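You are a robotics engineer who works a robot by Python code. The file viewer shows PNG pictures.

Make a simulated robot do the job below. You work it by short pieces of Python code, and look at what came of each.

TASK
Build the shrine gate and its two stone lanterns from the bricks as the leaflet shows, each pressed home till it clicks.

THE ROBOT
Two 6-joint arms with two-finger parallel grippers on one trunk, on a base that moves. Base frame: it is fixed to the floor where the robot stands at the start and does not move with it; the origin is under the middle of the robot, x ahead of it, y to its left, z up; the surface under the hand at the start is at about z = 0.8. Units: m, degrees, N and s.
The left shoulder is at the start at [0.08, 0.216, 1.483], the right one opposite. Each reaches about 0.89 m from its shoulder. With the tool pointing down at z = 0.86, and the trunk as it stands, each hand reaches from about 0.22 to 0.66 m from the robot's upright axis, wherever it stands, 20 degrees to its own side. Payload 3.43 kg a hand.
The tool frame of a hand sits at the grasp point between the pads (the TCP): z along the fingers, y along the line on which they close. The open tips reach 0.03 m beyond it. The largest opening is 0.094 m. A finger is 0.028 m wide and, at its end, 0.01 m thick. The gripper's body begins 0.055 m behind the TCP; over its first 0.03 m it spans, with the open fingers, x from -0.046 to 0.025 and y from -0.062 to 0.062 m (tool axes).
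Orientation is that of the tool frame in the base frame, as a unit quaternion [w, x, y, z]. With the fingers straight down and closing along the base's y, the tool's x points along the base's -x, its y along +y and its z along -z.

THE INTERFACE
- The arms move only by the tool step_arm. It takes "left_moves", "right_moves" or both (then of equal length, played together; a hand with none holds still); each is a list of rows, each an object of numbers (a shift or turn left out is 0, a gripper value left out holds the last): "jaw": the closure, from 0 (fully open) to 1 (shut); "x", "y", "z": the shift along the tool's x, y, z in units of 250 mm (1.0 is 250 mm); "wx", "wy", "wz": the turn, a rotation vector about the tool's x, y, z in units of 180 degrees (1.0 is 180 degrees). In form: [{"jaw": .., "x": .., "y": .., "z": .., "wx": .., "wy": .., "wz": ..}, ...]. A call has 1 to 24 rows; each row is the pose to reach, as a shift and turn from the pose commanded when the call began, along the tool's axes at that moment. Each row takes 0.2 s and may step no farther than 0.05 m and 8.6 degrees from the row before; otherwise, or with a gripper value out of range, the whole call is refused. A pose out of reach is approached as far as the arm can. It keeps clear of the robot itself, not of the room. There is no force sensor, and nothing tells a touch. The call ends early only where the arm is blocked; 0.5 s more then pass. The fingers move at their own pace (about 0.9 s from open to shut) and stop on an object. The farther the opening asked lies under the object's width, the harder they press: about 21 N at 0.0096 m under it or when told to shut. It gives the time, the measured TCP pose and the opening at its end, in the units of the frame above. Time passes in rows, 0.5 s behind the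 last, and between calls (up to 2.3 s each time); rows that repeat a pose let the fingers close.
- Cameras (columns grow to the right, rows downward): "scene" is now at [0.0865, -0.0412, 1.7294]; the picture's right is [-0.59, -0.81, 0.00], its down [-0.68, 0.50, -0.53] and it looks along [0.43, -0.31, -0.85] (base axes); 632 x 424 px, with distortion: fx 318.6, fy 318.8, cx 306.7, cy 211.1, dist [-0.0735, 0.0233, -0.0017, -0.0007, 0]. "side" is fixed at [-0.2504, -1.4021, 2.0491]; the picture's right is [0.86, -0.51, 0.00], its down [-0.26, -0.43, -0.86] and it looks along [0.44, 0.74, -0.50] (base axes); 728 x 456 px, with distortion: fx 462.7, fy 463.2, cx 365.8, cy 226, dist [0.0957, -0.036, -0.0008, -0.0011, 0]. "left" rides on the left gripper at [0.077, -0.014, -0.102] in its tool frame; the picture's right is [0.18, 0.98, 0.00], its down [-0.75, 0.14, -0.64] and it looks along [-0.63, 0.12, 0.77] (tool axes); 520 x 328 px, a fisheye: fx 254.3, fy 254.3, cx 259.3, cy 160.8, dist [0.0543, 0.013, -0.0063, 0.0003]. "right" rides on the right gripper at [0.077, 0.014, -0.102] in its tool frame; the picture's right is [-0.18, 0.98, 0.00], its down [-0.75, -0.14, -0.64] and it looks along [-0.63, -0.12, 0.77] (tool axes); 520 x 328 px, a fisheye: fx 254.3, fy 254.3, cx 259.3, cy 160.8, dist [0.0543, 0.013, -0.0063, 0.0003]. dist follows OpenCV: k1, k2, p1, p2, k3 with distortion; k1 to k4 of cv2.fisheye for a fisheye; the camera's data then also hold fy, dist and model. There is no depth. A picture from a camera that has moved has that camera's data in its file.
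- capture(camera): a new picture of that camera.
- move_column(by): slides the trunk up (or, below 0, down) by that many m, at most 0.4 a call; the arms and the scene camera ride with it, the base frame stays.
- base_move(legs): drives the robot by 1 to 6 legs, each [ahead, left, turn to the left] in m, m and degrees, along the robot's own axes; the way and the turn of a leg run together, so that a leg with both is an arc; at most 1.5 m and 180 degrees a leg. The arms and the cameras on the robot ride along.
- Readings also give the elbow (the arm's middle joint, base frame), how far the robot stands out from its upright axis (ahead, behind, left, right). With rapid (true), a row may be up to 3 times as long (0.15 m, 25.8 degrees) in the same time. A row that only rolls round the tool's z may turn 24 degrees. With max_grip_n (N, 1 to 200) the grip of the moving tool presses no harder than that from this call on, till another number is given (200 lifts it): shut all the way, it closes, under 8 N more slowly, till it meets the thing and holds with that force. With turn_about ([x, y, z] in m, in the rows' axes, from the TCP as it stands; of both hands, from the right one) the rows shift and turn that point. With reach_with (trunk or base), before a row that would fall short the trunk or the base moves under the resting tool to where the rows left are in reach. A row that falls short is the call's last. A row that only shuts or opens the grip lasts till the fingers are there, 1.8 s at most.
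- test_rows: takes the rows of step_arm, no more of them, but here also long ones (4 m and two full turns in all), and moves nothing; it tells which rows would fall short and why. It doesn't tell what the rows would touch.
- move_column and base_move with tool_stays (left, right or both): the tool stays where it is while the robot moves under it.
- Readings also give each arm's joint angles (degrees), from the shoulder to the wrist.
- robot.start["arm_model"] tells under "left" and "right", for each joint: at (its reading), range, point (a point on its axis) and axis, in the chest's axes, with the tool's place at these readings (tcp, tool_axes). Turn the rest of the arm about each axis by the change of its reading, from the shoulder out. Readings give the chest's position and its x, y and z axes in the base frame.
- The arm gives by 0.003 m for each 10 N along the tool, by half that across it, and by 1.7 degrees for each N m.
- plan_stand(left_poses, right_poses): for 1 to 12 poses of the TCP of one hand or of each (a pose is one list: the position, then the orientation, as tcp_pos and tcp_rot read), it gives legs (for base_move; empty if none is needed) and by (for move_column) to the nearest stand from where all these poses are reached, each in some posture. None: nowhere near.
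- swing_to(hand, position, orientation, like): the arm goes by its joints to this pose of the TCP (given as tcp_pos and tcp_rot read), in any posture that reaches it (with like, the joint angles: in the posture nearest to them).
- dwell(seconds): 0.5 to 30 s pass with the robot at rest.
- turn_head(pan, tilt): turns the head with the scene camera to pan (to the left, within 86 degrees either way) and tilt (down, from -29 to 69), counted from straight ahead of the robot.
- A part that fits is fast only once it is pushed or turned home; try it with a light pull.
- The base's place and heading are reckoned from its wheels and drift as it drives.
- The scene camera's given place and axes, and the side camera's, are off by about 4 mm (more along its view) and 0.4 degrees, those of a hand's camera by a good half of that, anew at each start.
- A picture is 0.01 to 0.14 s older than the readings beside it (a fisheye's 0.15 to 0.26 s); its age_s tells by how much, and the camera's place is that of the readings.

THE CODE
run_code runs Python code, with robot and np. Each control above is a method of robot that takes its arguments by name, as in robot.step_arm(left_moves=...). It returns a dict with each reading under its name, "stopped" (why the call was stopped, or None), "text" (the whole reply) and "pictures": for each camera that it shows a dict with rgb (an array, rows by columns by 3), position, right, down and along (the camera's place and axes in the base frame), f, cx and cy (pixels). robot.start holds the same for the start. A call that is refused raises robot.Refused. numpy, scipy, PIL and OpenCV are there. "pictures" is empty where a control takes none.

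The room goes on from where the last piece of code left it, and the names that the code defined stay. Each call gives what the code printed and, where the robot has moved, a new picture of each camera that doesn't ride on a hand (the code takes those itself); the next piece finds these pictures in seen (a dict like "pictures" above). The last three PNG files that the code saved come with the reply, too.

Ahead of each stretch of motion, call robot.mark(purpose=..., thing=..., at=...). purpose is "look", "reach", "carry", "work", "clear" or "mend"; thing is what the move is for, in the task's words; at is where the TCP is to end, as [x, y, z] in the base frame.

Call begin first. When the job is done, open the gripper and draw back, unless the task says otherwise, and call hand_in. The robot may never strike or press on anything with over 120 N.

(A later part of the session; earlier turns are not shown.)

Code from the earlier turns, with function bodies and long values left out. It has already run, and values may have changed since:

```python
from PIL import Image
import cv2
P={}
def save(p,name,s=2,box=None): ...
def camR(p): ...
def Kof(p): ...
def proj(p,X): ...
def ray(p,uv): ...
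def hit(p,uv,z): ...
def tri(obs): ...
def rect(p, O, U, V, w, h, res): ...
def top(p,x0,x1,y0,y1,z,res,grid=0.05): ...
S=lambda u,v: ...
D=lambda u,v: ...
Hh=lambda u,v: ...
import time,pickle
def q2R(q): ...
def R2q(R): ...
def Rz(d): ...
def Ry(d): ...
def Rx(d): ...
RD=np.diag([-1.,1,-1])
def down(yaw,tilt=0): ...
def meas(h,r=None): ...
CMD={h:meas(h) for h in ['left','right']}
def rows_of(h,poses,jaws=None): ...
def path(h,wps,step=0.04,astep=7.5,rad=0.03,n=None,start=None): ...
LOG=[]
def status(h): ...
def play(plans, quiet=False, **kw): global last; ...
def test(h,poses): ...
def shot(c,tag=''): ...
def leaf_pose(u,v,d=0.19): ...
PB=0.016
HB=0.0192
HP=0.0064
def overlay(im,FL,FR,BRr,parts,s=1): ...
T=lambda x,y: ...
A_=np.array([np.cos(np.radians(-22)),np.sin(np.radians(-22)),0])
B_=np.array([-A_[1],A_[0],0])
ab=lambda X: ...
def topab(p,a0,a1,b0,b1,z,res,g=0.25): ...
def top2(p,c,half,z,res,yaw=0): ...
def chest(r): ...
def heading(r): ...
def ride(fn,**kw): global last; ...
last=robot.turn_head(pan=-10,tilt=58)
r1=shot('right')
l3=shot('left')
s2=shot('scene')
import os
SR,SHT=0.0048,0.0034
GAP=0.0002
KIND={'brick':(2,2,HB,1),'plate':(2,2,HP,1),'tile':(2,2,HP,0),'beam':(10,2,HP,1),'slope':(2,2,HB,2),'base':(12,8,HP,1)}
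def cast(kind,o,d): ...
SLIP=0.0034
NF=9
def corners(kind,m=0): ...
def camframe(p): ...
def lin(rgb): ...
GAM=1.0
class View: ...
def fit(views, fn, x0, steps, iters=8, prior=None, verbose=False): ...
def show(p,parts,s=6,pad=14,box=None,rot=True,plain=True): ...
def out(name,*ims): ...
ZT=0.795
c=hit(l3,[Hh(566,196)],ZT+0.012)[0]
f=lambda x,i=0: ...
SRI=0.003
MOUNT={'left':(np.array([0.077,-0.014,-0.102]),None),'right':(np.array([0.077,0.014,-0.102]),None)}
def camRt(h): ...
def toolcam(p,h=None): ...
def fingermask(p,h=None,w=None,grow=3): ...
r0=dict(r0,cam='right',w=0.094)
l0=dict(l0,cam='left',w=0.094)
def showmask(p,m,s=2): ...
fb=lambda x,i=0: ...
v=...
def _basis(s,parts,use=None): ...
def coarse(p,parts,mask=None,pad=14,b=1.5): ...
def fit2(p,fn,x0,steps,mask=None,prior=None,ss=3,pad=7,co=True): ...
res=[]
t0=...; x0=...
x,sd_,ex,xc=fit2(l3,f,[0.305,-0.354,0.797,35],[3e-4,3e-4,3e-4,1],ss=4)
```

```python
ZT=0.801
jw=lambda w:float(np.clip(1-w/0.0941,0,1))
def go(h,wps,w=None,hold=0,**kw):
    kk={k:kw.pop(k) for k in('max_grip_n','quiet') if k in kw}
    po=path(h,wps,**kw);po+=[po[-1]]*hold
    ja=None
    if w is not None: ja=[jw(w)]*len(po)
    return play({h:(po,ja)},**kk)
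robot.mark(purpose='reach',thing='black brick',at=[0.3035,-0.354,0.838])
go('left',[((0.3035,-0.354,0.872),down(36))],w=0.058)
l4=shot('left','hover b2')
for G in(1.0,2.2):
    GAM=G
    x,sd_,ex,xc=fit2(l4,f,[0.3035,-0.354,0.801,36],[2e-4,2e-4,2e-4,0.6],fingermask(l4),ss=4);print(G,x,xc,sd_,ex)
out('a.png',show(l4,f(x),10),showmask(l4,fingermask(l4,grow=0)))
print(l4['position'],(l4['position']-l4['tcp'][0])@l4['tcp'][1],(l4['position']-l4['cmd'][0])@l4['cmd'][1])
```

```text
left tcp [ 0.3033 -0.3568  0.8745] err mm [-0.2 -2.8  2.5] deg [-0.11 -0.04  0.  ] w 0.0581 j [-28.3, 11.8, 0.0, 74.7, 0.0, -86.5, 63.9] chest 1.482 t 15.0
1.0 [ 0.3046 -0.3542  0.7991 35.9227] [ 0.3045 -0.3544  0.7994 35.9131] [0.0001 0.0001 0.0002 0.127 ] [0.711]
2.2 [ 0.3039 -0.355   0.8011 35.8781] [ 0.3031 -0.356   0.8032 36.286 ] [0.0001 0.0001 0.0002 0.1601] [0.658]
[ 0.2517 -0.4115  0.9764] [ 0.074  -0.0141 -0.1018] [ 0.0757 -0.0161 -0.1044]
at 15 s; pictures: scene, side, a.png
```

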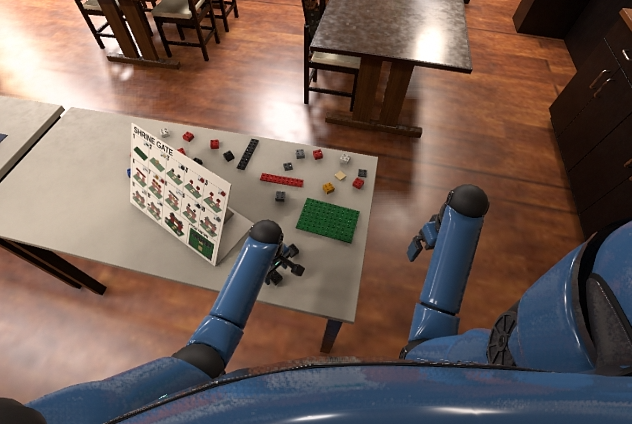

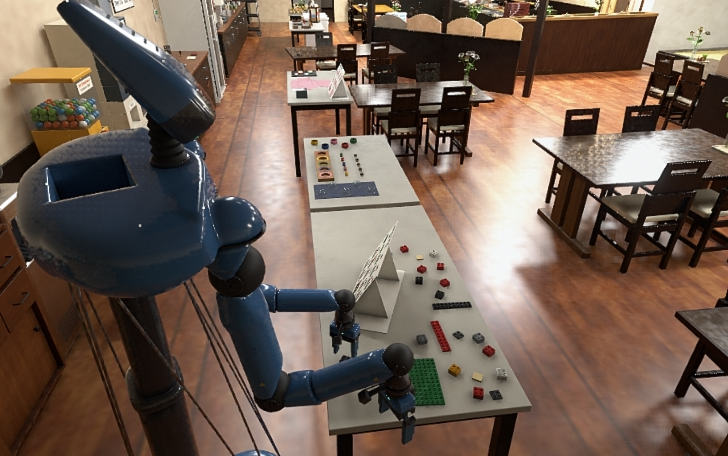

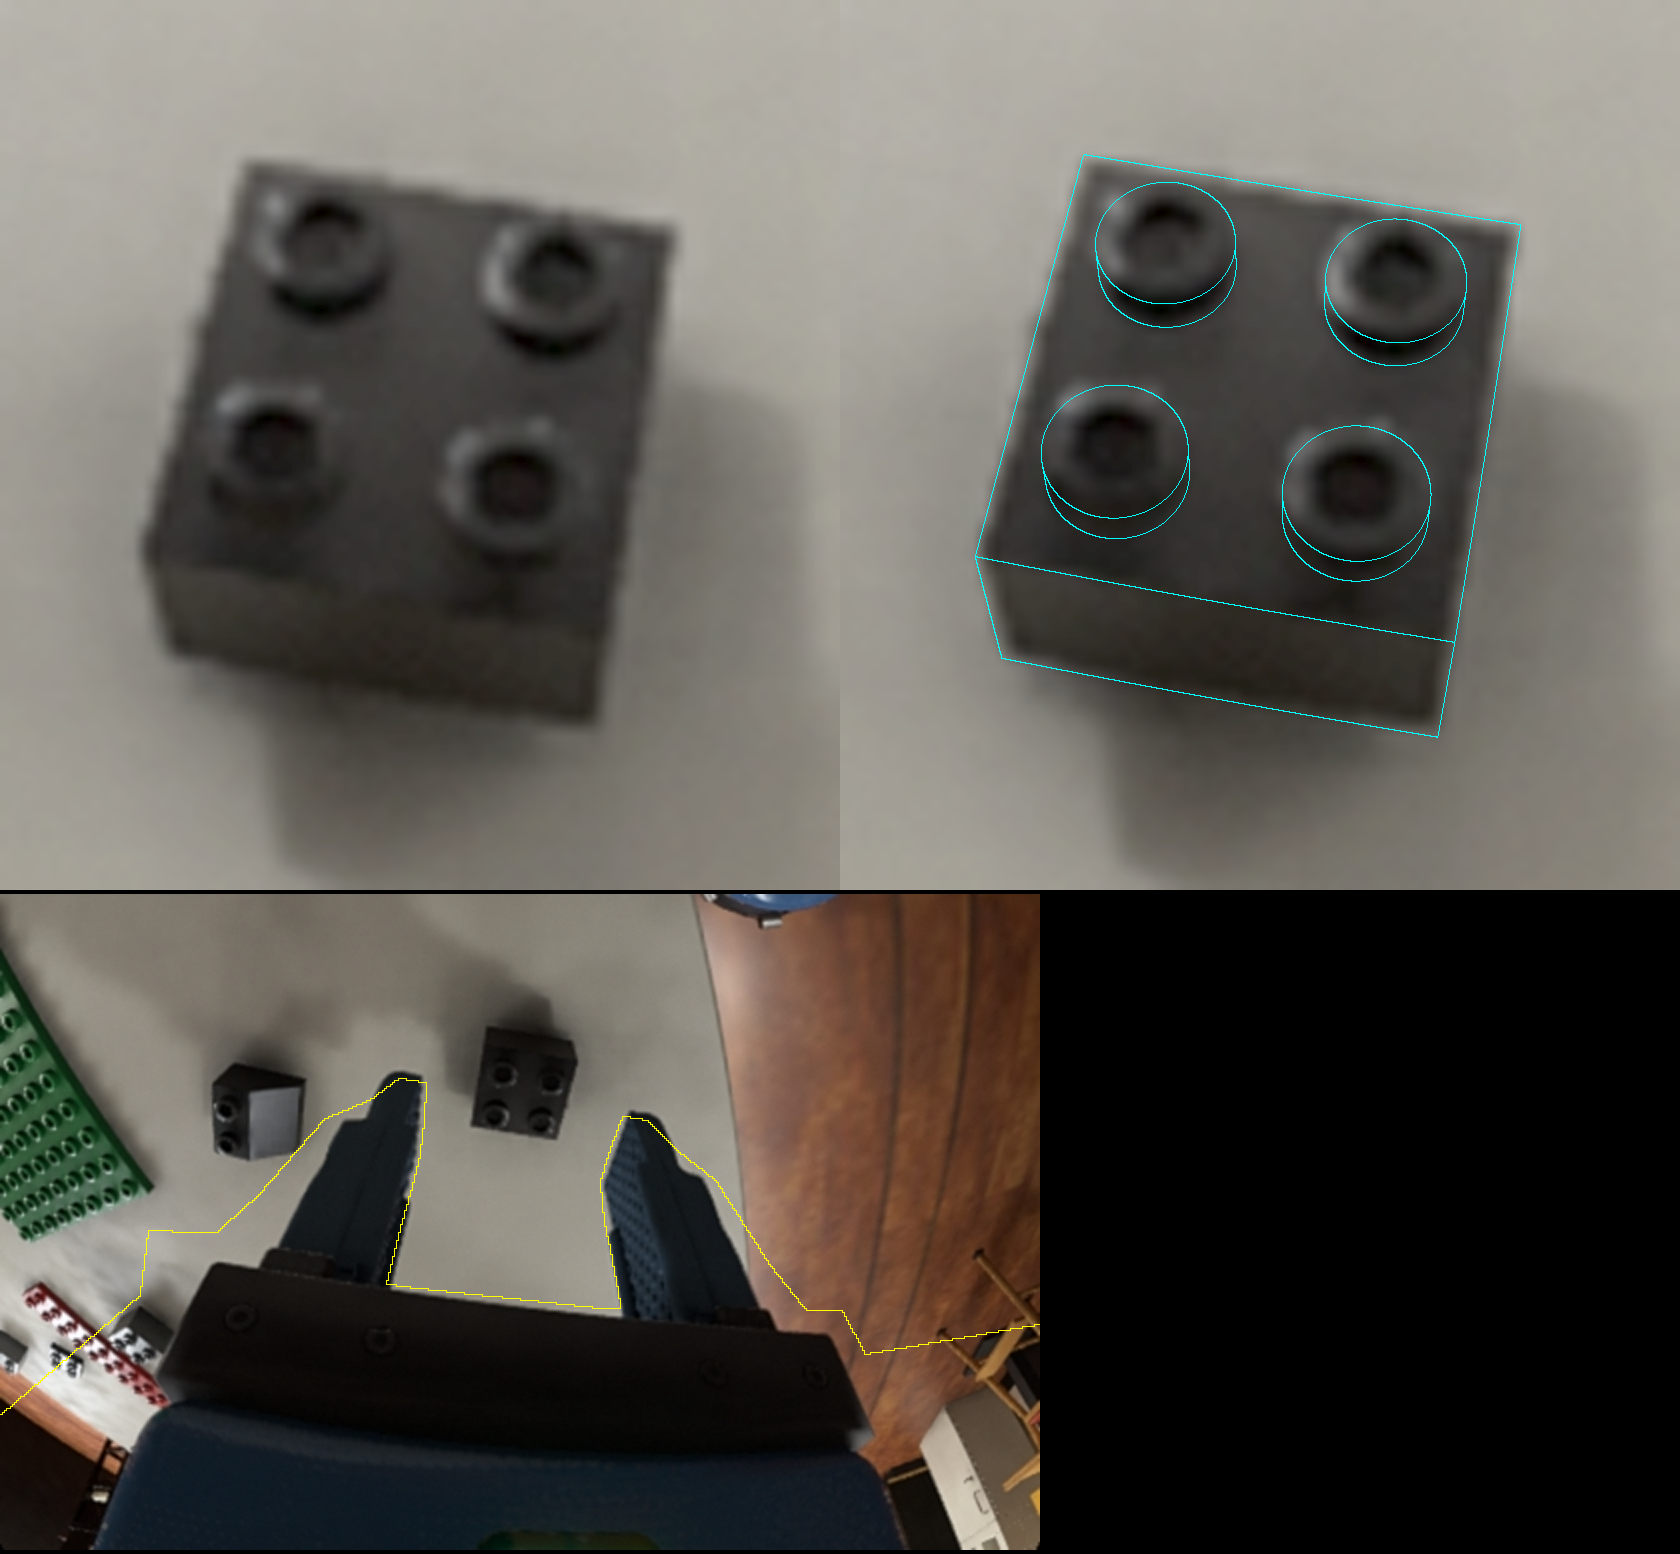

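```python
def trial():
    o=[]
    v=View(l4,f(xl4),ss=3,mask=fingermask(l4),pad=7,sig=SIG);x,s_,e=fit([v],f,xl4,[2e-4,2e-4,2e-4,0.6],iters=5);o+=[x,e]
    v=View(r0,fb(xr0),ss=2,mask=fingermask(r0),pad=7,sig=SIG);x,s_,e=fit([v],fb,xr0,[4e-4,4e-4,4e-4,0.2],iters=3);o+=[x,e]
    return o
xl4=[0.3043,-0.3544,0.800,35.9];xr0=[0.4797,-0.5525,0.7999,62.78]
GAM=1.0;SIG=0.8
base_=dict(GAM=1.0,SIG=0.8,SHT=0.0045,SR=0.0047,SRI=0.0027)
for k,vals in [('GAM',[0.7,1.0,1.5,2.2]),('SIG',[0.5,0.65,1.0]),('SHT',[0.0034,0.004,0.005]),('SR',[0.0044,0.005]),('SRI',[0.0022,0.0032])]:
    for val in vals:
        globals().update(base_);globals()[k]=val;print(k,val,*trial())
globals().update(base_)
```

```text
GAM 0.7 [ 0.3047 -0.3542  0.7989 35.9031] [0.728] [ 0.4797 -0.5525  0.7996 62.7784] [0.714]
GAM 1.0 [ 0.3045 -0.3543  0.7993 35.8669] [0.732] [ 0.4796 -0.5524  0.7996 62.7718] [0.705]
GAM 1.5 [ 0.3044 -0.3545  0.7998 35.8356] [0.709] [ 0.4794 -0.5522  0.7999 62.7928] [0.669]
GAM 2.2 [ 0.3041 -0.3548  0.8007 35.8273] [0.661] [ 0.4791 -0.5519  0.8004 62.7589] [0.595]
SIG 0.5 [ 0.3046 -0.3543  0.7992 35.8567] [0.72] [ 0.4797 -0.5524  0.7996 62.7846] [0.677]
SIG 0.65 [ 0.3046 -0.3543  0.7992 35.864 ] [0.734] [ 0.4797 -0.5524  0.7996 62.7757] [0.705]
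SIG 1.0 [ 0.3045 -0.3544  0.7994 35.8788] [0.717] [ 0.4795 -0.5524  0.7998 62.7714] [0.688]
SHT 0.0034 [ 0.3046 -0.3543  0.7992 35.9226] [0.707] [ 0.4797 -0.5525  0.7999 62.7767] [0.685]
SHT 0.004 [ 0.3046 -0.3543  0.7992 35.908 ] [0.721] [ 0.4797 -0.5525  0.7997 62.7806] [0.7]
SHT 0.005 [ 0.3045 -0.3544  0.7993 35.8602] [0.741] [ 0.4796 -0.5524  0.7995 62.773 ] [0.704]
SR 0.0044 [ 0.3045 -0.3544  0.7993 35.8445] [0.734] [ 0.4796 -0.5524  0.7996 62.776 ] [0.705]
SR 0.005 [ 0.3046 -0.3543  0.7993 35.9041] [0.724] [ 0.4797 -0.5524  0.7997 62.8051] [0.704]
SRI 0.0022 [ 0.3045 -0.3544  0.7993 35.8656] [0.702] [ 0.4797 -0.5525  0.7994 62.7611] [0.704]
SRI 0.0032 [ 0.3045 -0.3543  0.7993 35.8887] [0.748] [ 0.4797 -0.5525  0.7995 62.7605] [0.707]
at 15 s; pictures: none, as the robot has not moved
```

```python
GAM=1.2;SHT=0.0046;SR=0.0047;SRI=0.0031
View.__init__.__defaults__=(9,3,None,0.72,3.0)
def cmdcam(p):
    h=p['cam'];c,R=p['cmd'];q=dict(p);q['position']=c+R@MOUNT[h][0];q['right'],q['down'],q['along']=MOUNT[h][1]@R.T;return q
CMD['left']=(CMD['left'][0]+[0,0,0.002],CMD['left'][1]);l4['cmd']=CMD['left']
q=cmdcam(l4)
x,sd_,ex,xc=fit2(q,f,[0.3035,-0.353,0.80,36],[2e-4,2e-4,2e-4,0.6],fingermask(l4),ss=4);print(x,ex)
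tgt=np.array([x[0],x[1],0.80+0.038]);Rg=down(x[3])
robot.mark(purpose='reach',thing='black brick',at=list(map(float,tgt)))
po=path('left',[(tgt,Rg)],step=0.02)
play({'left':(po+[po[-1]],[None]*len(po)+[1.0])})
l5=shot('left','grip b2')
out('a.png',show(cmdcam(l5),f(x),8,pad=30))
xb2=x
```

```text
[ 0.3022 -0.3535  0.799  35.9443] [0.742]
left tcp [ 0.3042 -0.3548  0.8388] err mm [ 2.  -1.3  0.8] deg [ 0.04 -0.11  0.06] w 0.0304 j [-28.3, 13.4, 0.0, 66.2, 0.0, -79.5, 63.8] chest 1.482 t 17.0
at 17 s; pictures: scene, side
```

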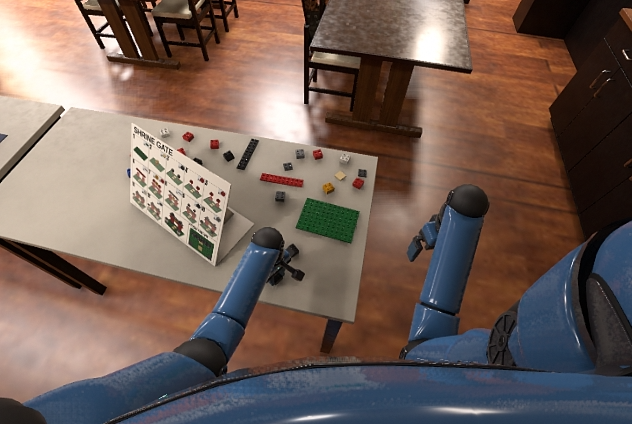

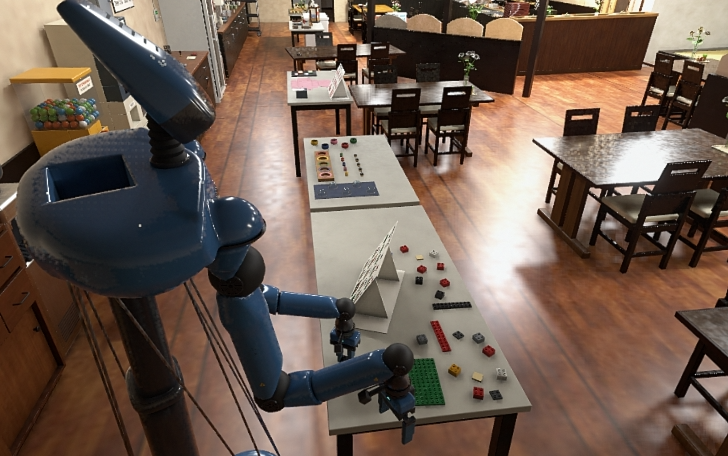

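```python
robot.mark(purpose='carry',thing='black brick',at=[0.28,-0.30,0.99])
go('left',[(CMD['left'][0]+[0,0,0.05],CMD['left'][1]),((0.30,-0.30,0.985),down(0))])
l6=shot('left','held b2')
RB=RD.copy()
def fh(kind,rot=0): return lambda x,i=0:[(kind,np.array(x[:3]),RD@Ry(x[4])@Rz(x[3]+rot))]
res=[]
for p in(l5,l6):
    q=toolcam(p)
    x,sd_,ex,xc=fit2(q,fh('brick'),[0,0,0.039,0,0],[2e-4,2e-4,2e-4,0.6,0.6],fingermask(p,grow=1),ss=4,prior=[.003,.003,.003,2,2]);print(x,xc,sd_,ex)
    res.append(show(q,fh('brick')(x),7,pad=22))
out('h1.png',*res)
```

```text
left tcp [ 0.3009 -0.3005  0.9873] err mm [ 0.9 -0.5  2.3] deg [0.   0.23 0.  ] w 0.0304 j [-21.7, 8.0, 0.0, 100.3, 0.1, -108.5, 21.3] chest 1.482 t 18.8
[0.002  0.0002 0.038  0.3089 0.3102] [0.0038 0.0007 0.0358 2.3381 1.6494] [0.0001 0.0001 0.0002 0.1799 0.1847] [0.401]
[ 0.0011  0.0002  0.0393  0.0999 -0.269 ] [ 0.0007  0.0002  0.0396  0.0801 -2.2681] [0.     0.     0.0001 0.0677 0.1323] [0.615]
at 19 s; pictures: scene, side, h1.png
```

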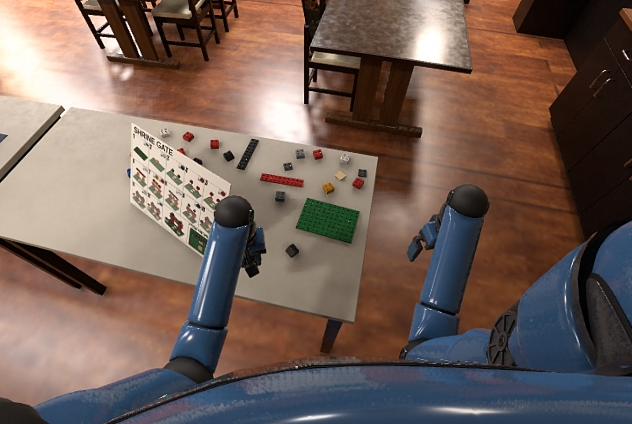

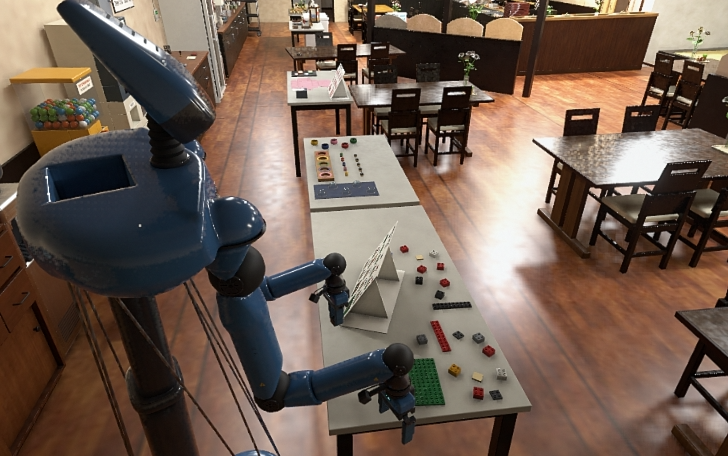

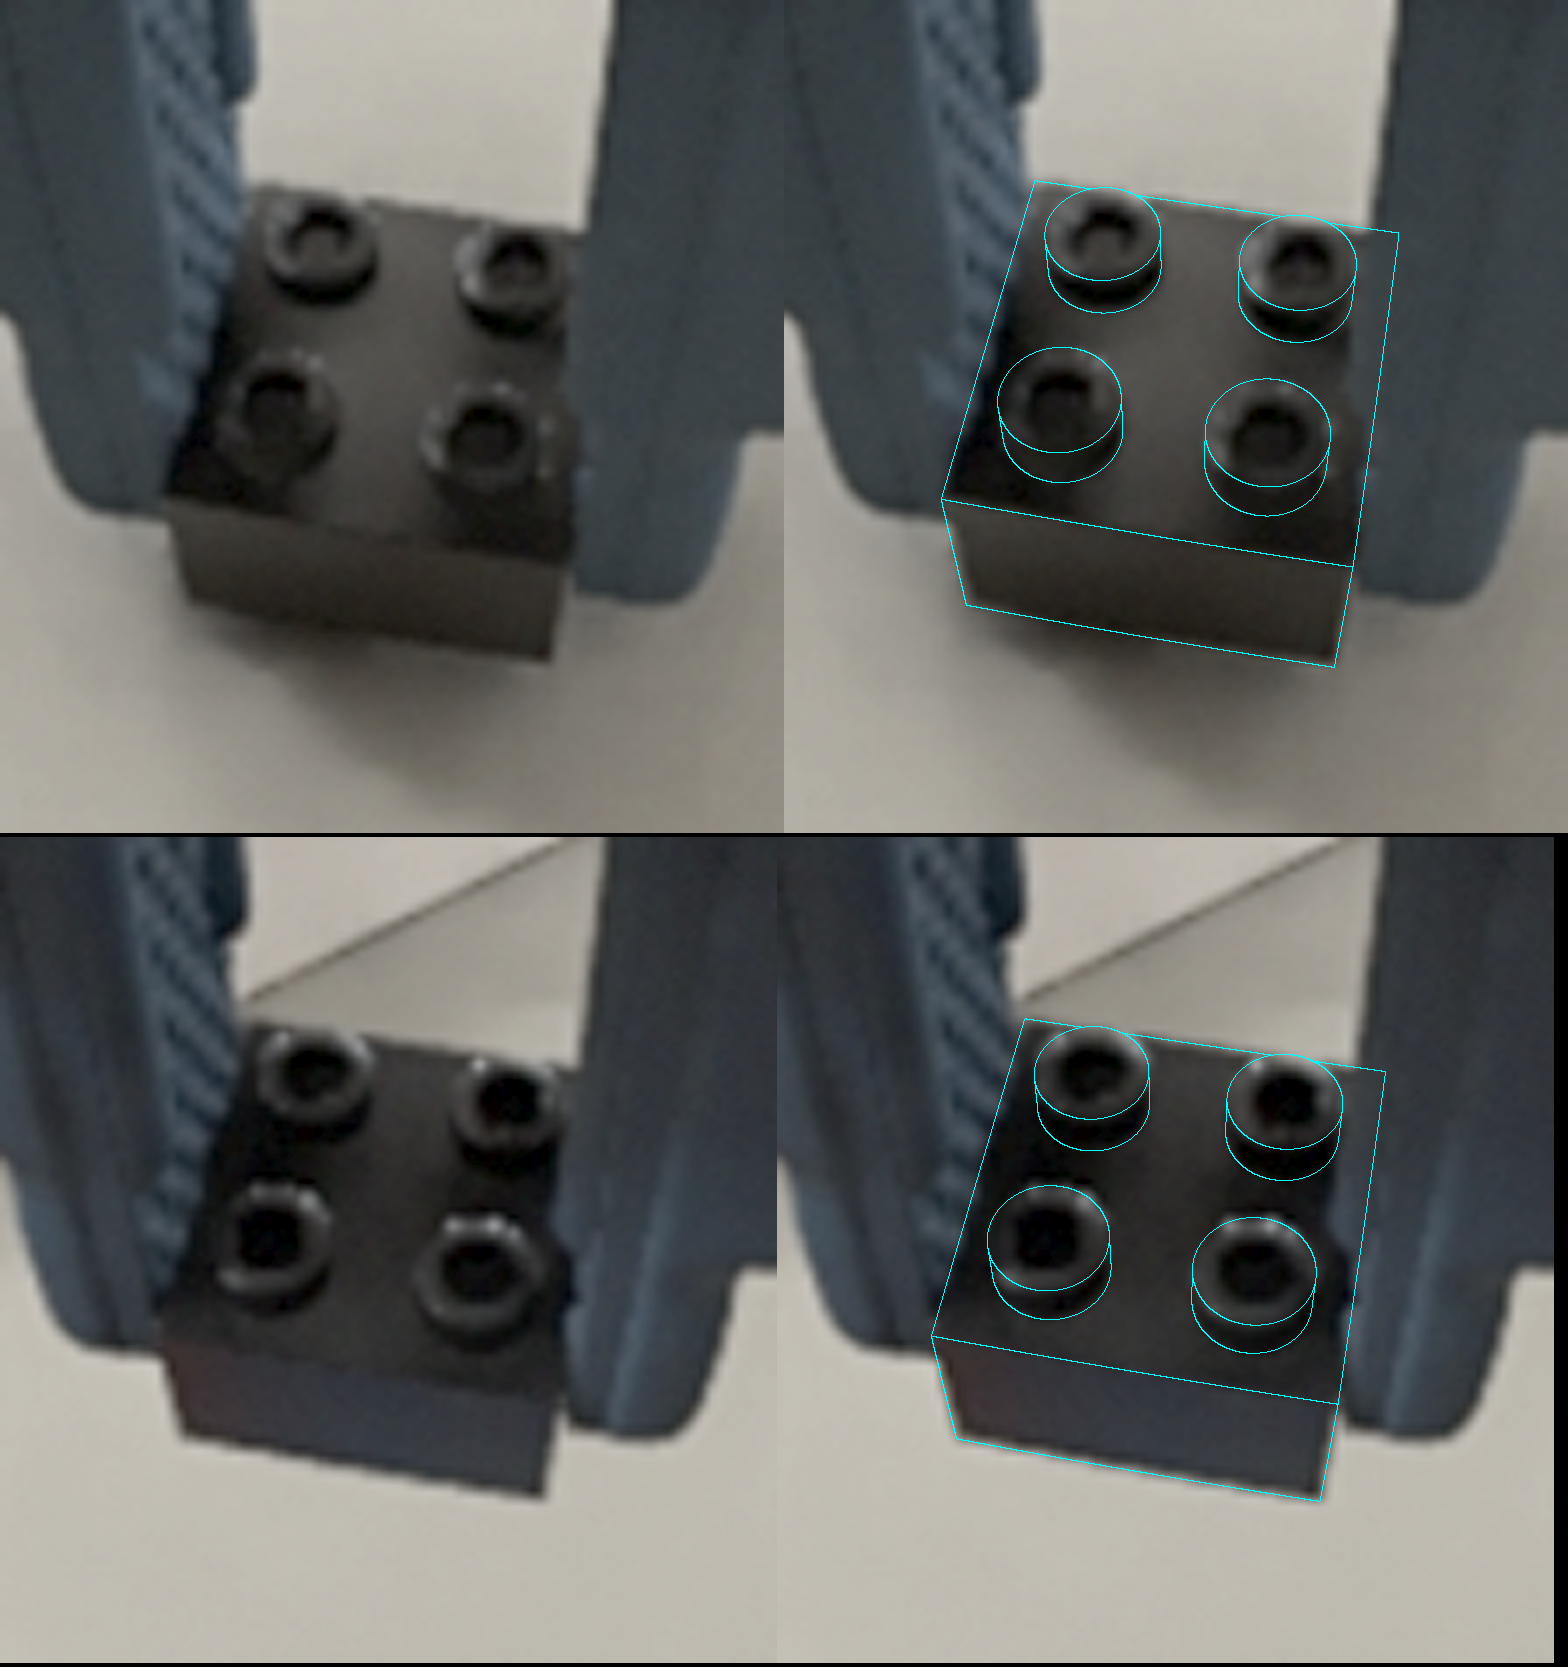

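```python
HELD={'left':np.array([0.0011,0.0002,0.0393,0,0])}
save(P['side'],'b1.png',6,(160,340,380,456))
Image.fromarray(np.hstack([top(P['side'],-0.5,0.5,-0.5,0.5,z,0.0016,0.1) for z in (0.2,0.3)])).save('b2.png')
print('far leg foot',ab(hit(r1,[Hh(700,234)],0)), 'near leg',ab(hit(s2,[(327,352)],0)),ab(hit(s2,[(100,293)],0)))
print('base rim in l4',hit(l4,[(352,0),(370,11),(385,15),(400,8),(412,0)],0.1)-[-0.149,-0.372,0],hit(l4,[(352,0),(370,11),(385,15),(400,8),(412,0)],0.25)-[-0.149,-0.372,0])
save(l4,'b3.png',8,(330,0,440,50))
print([ (l['clock'],l['stands out']) for l in LOG])
```

```text
far leg foot [[ 0.907 -0.435  0.   ]] near leg [[ 0.353 -0.426  0.   ]] [[0.369 0.882 0.   ]]
base rim in l4 [[0.2167 0.2052 0.1   ]
 [0.1869 0.2735 0.1   ]
 [0.1493 0.3176 0.1   ]
 [0.0886 0.3298 0.1   ]
 [0.0343 0.3321 0.1   ]] [[0.2482 0.1633 0.25  ]
 [0.2235 0.2199 0.25  ]
 [0.1923 0.2565 0.25  ]
 [0.142  0.2666 0.25  ]
 [0.097  0.2685 0.25  ]]
[(2.4, [0.678, 0.332, 0.304, 0.454]), (4.2, [0.507, 0.332, 0.313, 0.454]), (8.3, [0.454, 0.332, 0.311, 0.454]), (13.6, [0.455, 0.392, 0.379, 0.453]), (15.0, [0.506, 0.392, 0.379, 0.454]), (17.0, [0.506, 0.392, 0.379, 0.454]), (18.8, [0.502, 0.392, 0.379, 0.454])]
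at 19 s; pictures: b1.png, b2.png, b3.png
```

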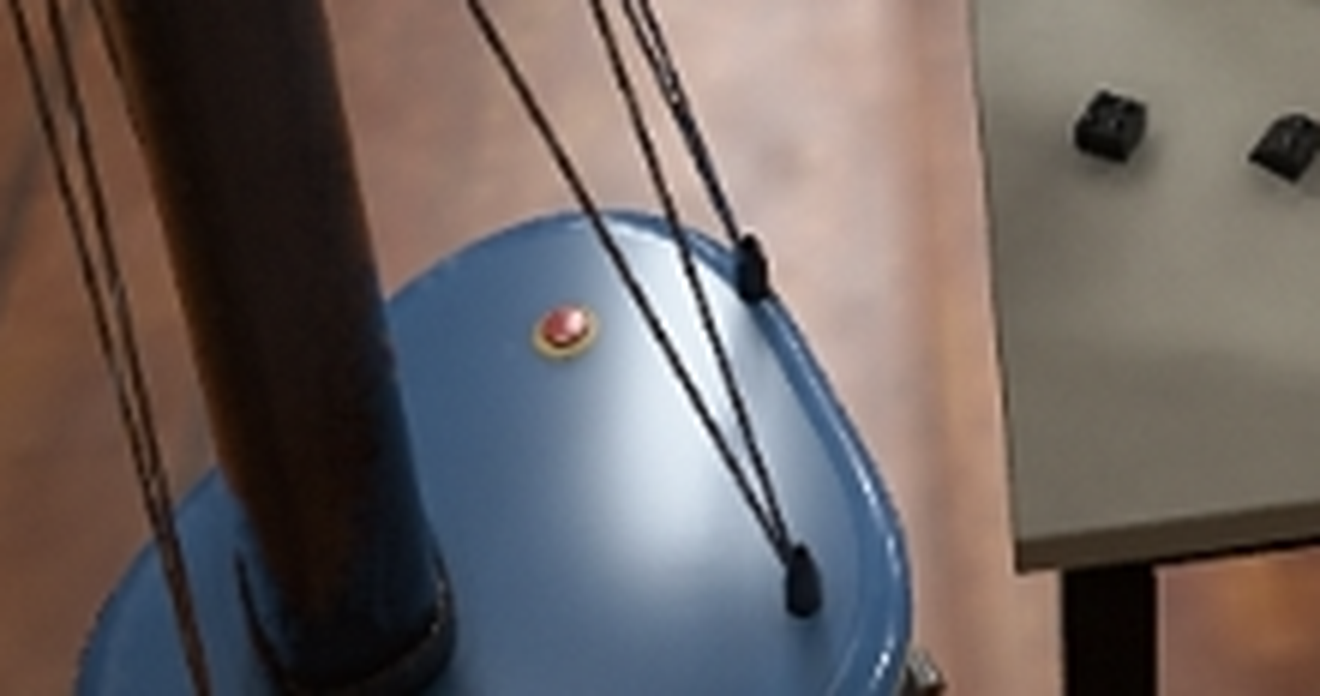

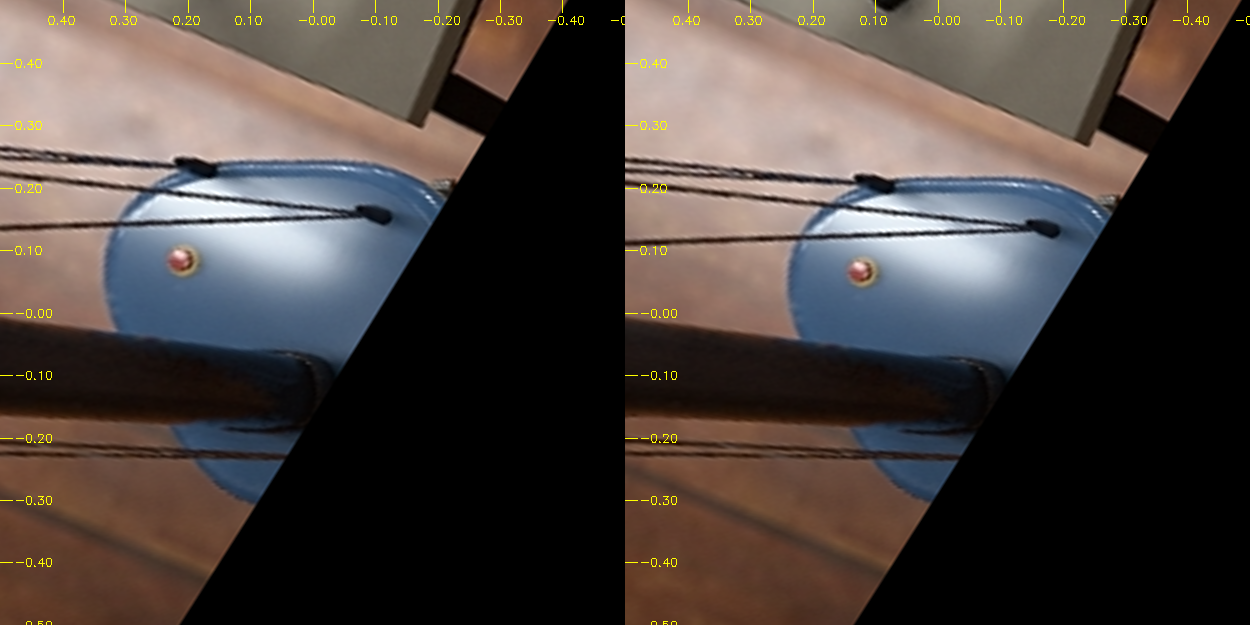

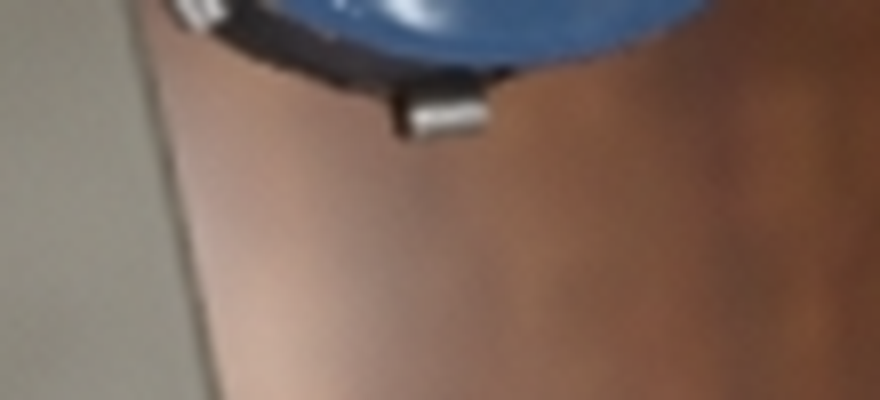

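```python
def r2w(x,y,z):
    c=np.array(last['chest position']);p=Rz(heading(last))@[x,y,0];return np.array([c[0]+p[0],c[1]+p[1],z])
tg=r2w(0.17,-0.48,1.01)
robot.mark(purpose='reach',thing='tan tile',at=list(map(float,tg)))
po=path('right',[(tg,down(-95))]);print(test('right',po))
play({'right':(po,[jw(0.06)]*len(po))})
r2=shot('right')
save(r2,'c1.png',2);Image.fromarray(topab(r2,-1,2.0,-2.6,0.2,0,0.004)).save('c2.png')
```

```text
every row is in reach
right tcp [ 0.0222 -0.8551  1.0113] err mm [-1.3 -2.6  1.3] deg [ 0.08 -0.08 -0.11] w 0.0599 j [71.6, -9.5, 0.0, 123.9, 0.2, -114.4, 23.9] chest 1.482 t 22.1
at 22 s; pictures: scene, side, c1.png, c2.png
```

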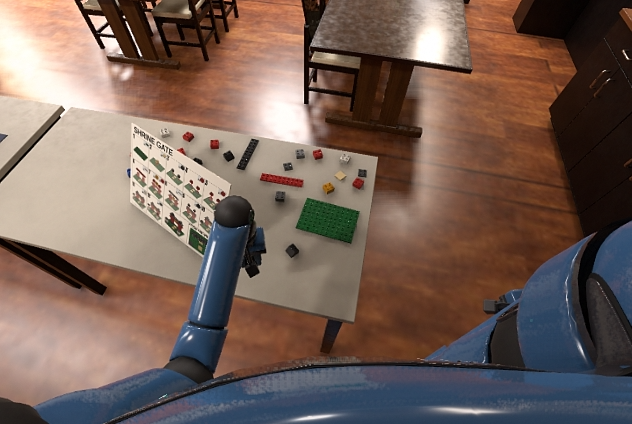

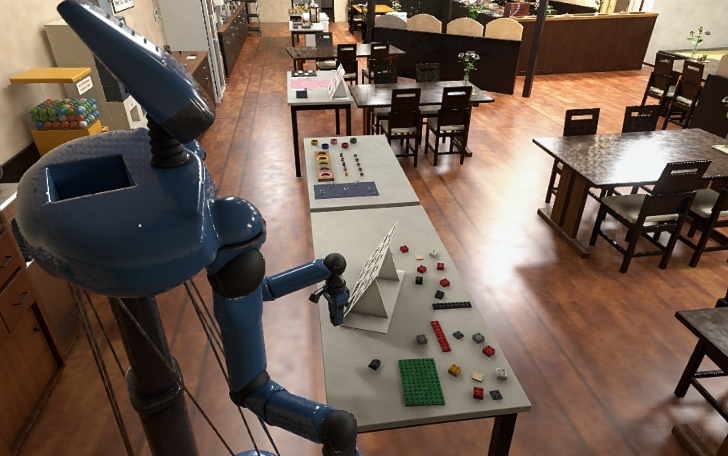

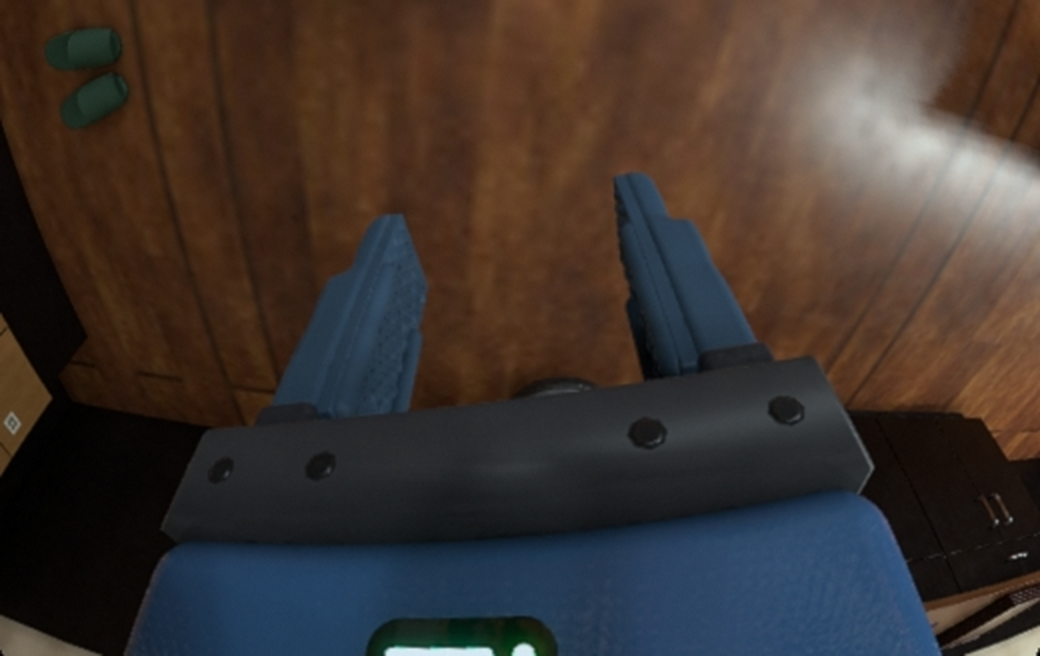

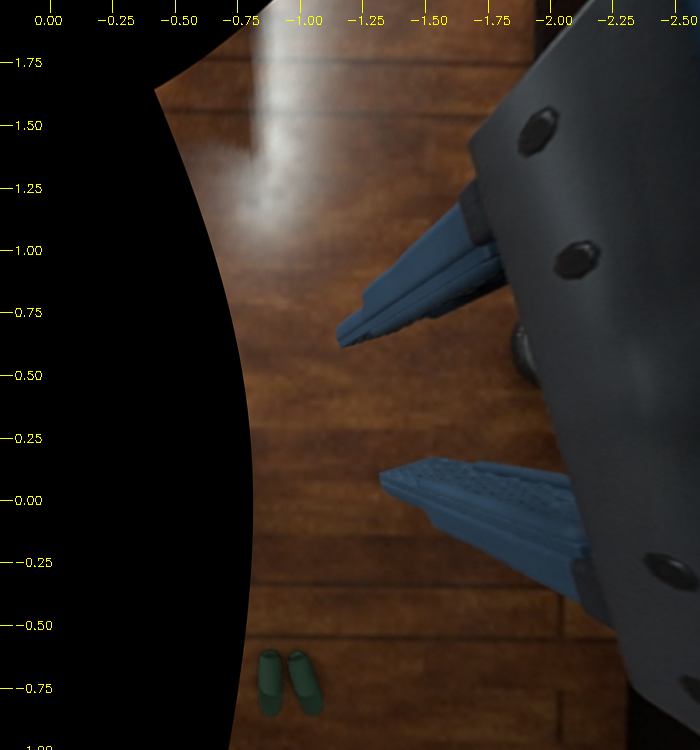

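```python
def pose_ab():
    c=ab(np.array(last['chest position']))[0];return np.array([c[0],c[1],heading(last)+22])
def leg(p,q):
    th=(q[2]-p[2]+180)%360-180;d=np.array(q[:2])-np.array(p[:2]);t=np.radians(th)
    k=1 if abs(t)<1e-6 else (t/2)/np.sin(t/2)
    v=(Rz(-(p[2]+th/2))[:2,:2]@d)*k
    return [float(v[0]),float(v[1]),float(th)]
p0=pose_ab();print(p0)
L=leg(p0,(0.36,-0.95,88));print(L)
robot.mark(purpose='carry',thing='black brick',at=list(map(float,0.79*A_-0.385*B_+[0,0,0.985])))
ride(robot.base_move,legs=[L]);print(pose_ab())
```

```text
[ 0.001  -0.403  22.4011]
[-0.25815900954682197, -0.6414350333420327, 65.59893609403329]
stopped None robot [-0.0147, -1.0206, 68.1] chest [-0.0111 -1.0204  1.4819] 67.83 out [0.501, 0.383, 0.381, 0.533]
left tcp [ 0.0966 -0.5781  0.987 ] err mm [ 3.1 -1.5  2.1] deg [-0.19  0.29 -0.02] w 0.0304 j [-21.8, 7.9, 0.0, 100.2, 0.0, -108.4, 21.5] chest 1.4819 t 27.1
right tcp [ 0.4996 -1.0457  1.0112] err mm [ 2.  -1.7  1.3] deg [ 0.11 -0.03  0.02] w 0.0599 j [71.5, -9.4, 0.0, 123.9, 0.1, -114.5, 23.8] chest 1.4819 t 27.1
[ 0.372  -0.95   89.8337]
at 27 s; pictures: scene, side
```

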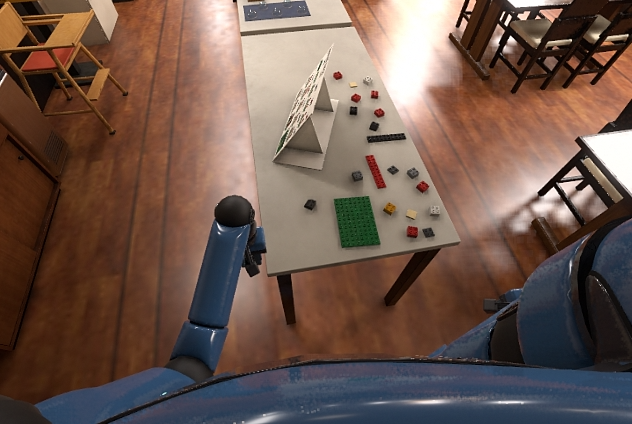

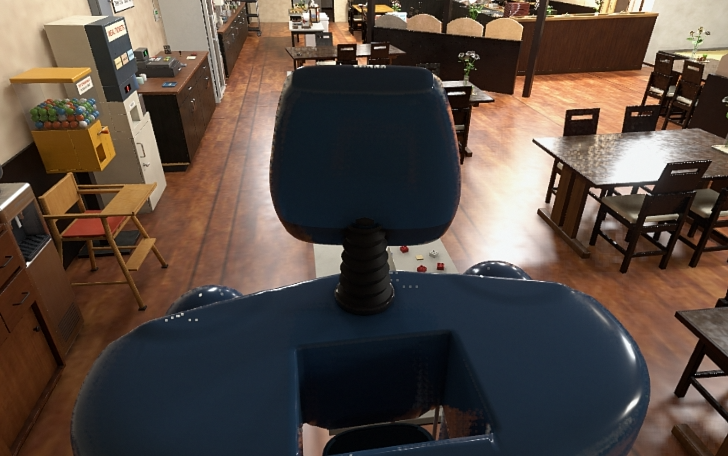

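```python
s3=shot('scene')
print('corners',ab(hit(s3,[(461,243),(267,275)],0.80)),'dining',ab(hit(s3,[(576,137)],0.652)))
p0=pose_ab();W=[p0,(0.92,-0.95,112),(1.39,-0.47,183),(1.35,-0.165,199)]
legs=[leg(a,b) for a,b in zip(W[:-1],W[1:])];print(legs)
ride(robot.base_move,legs=legs);print(pose_ab())
s4=shot('scene')
Image.fromarray(topab(s4,0.25,1.25,-0.65,0.65,0.805,0.001,0.05)).save('d1.png')
```

```text
corners [[ 0.967 -0.49   0.8  ]
 [ 0.327 -0.483  0.8  ]] dining [[ 1.889 -0.001  0.652]]
[[-0.10443239719779458, -0.5414533080804739, 22.166345822082462], [-0.14776467560945192, -0.7013811757533527, 71.0], [-0.018993310182658305, -0.3080285380934692, 16.0]]
stopped None robot [1.1888, -0.6471, 179.3] chest [ 1.1906 -0.6456  1.4821] 179.3 out [0.501, 0.381, 0.362, 0.533]
left tcp [ 0.7386 -0.708   0.9899] err mm [-0.7  2.6  4.8] deg [-0.12 -0.11  0.07] w 0.0304 j [-21.8, 8.0, 0.0, 100.2, 0.0, -108.4, 21.5] chest 1.4821 t 38.6
right tcp [ 1.0259 -0.1604  1.0101] err mm [-0.5  3.1  0. ] deg [-0.15  0.17  0.11] w 0.0599 j [71.5, -9.4, 0.0, 123.9, 0.1, -114.4, 23.8] chest 1.4821 t 38.6
[  1.346   -0.153  201.2952]
at 39 s; pictures: scene, side, d1.png
```

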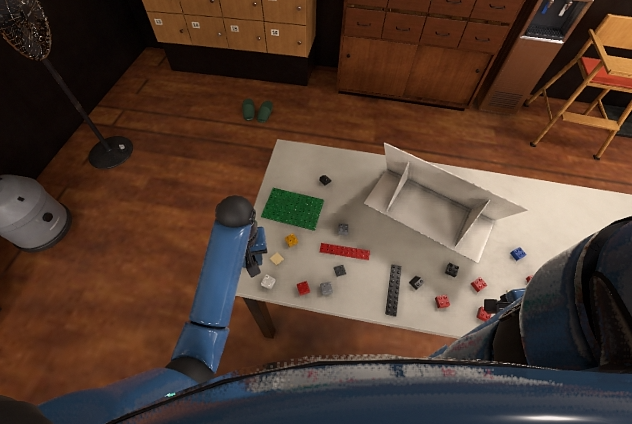

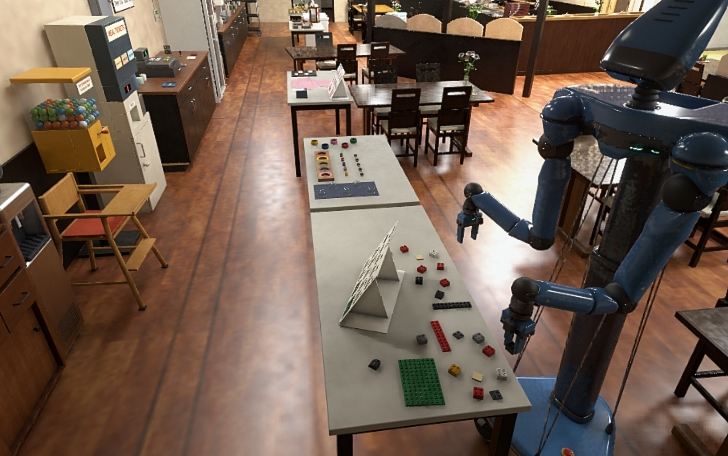

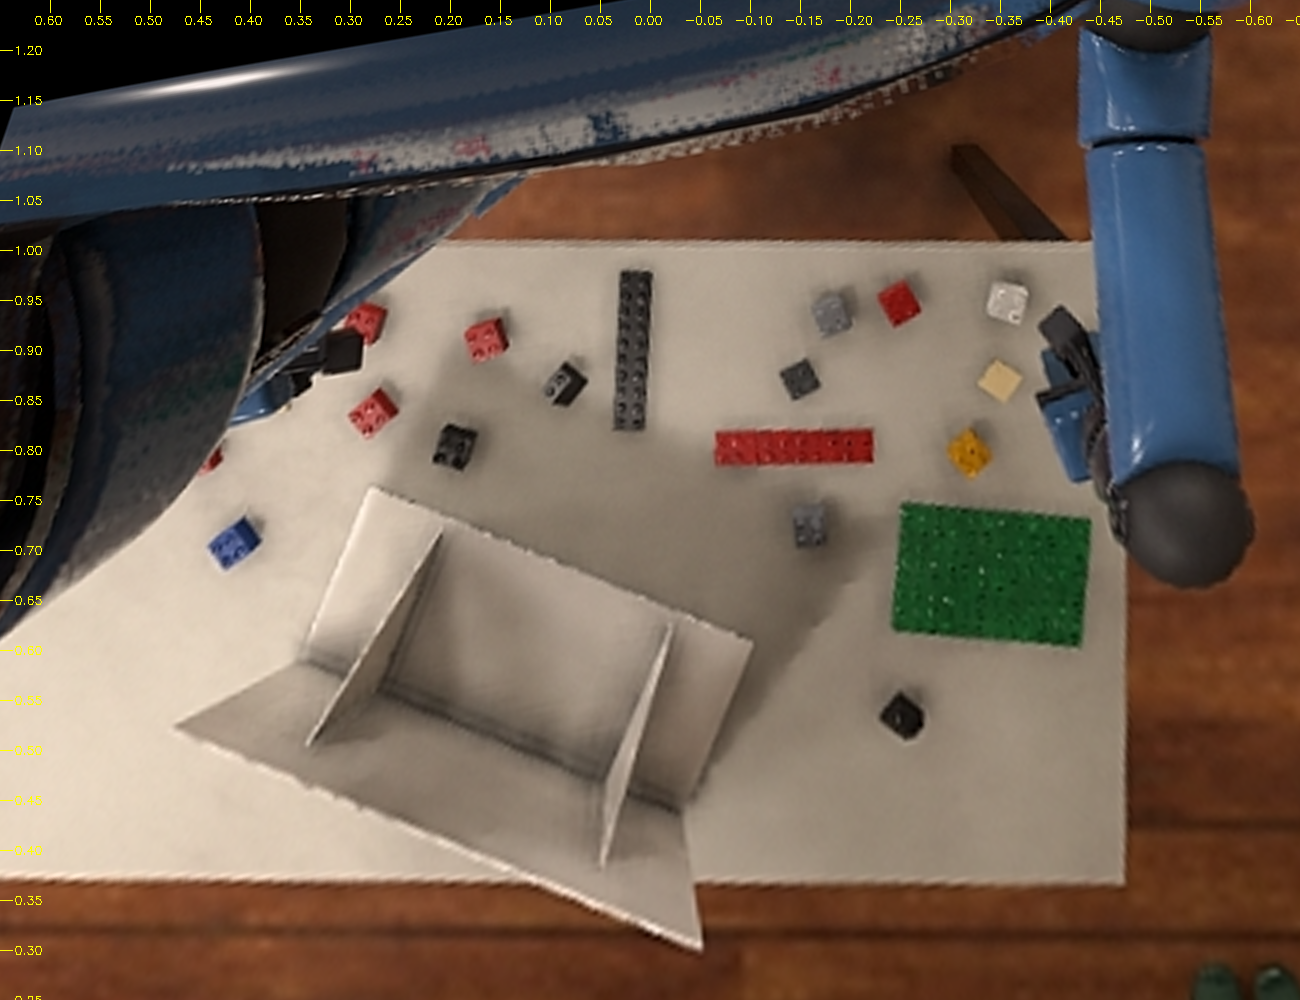

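```python
print('leg foot',ab(hit(s4,[(271,335)],0)))
p0=pose_ab();L=leg(p0,(1.225,-0.17,201));print(L)
robot.mark(purpose='reach',thing='tan tile',at=list(map(float,0.9*A_+0.33*B_+[0,0,0.92])))
ride(robot.base_move,legs=[L]);print(pose_ab())
ride(robot.move_column,by=-0.09)
s5=shot('scene');r3=shot('right');l7=shot('left')
save(r3,'e1.png',2.2);save(l7,'e2.png',2.2)
Image.fromarray(topab(s5,0.45,1.1,-0.55,0.55,0.81,0.0008,0.05)).save('e3.png')
```

```text
leg foot [[ 0.967 -0.423  0.   ]]
[0.11898439544842818, -0.027798321399238192, -0.2952269785107262]
stopped None robot [1.0711, -0.6187, 179.1] chest [ 1.0685 -0.6168  1.4823] 178.96 out [0.503, 0.39, 0.345, 0.533]
left tcp [ 0.6177 -0.6765  0.9855] err mm [0.9 2.6 0.2] deg [-0.12 -0.23  0.07] w 0.0304 j [-21.8, 8.0, 0.0, 100.2, 0.0, -108.4, 21.5] chest 1.4823 t 40.8
right tcp [ 0.9079 -0.1321  1.0114] err mm [0.7 1.7 1.1] deg [0.   0.   0.12] w 0.0599 j [71.5, -9.4, 0.0, 123.9, 0.1, -114.4, 23.8] chest 1.4823 t 40.8
[  1.222   -0.172  200.9571]
stopped None robot [1.0713, -0.6188, 179.1] chest [ 1.0707 -0.6177  1.3951] 178.96 out [0.501, 0.39, 0.345, 0.532]
left tcp [ 0.6183 -0.6768  0.8979] err mm [-0.7  3.2 -0.2] deg [-0.   -0.11  0.07] w 0.0304 j [-21.8, 7.9, 0.0, 99.9, 0.0, -108.1, 21.5] chest 1.3951 t 42.5
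right tcp [ 0.9093 -0.1317  0.9225] err mm [-0.1  3.  -0.6] deg [0.   0.   0.12] w 0.0599 j [71.5, -9.5, 0.0, 123.7, 0.1, -114.1, 23.9] chest 1.3951 t 42.5
at 42 s; pictures: scene, side, e1.png, e2.png, e3.png
```

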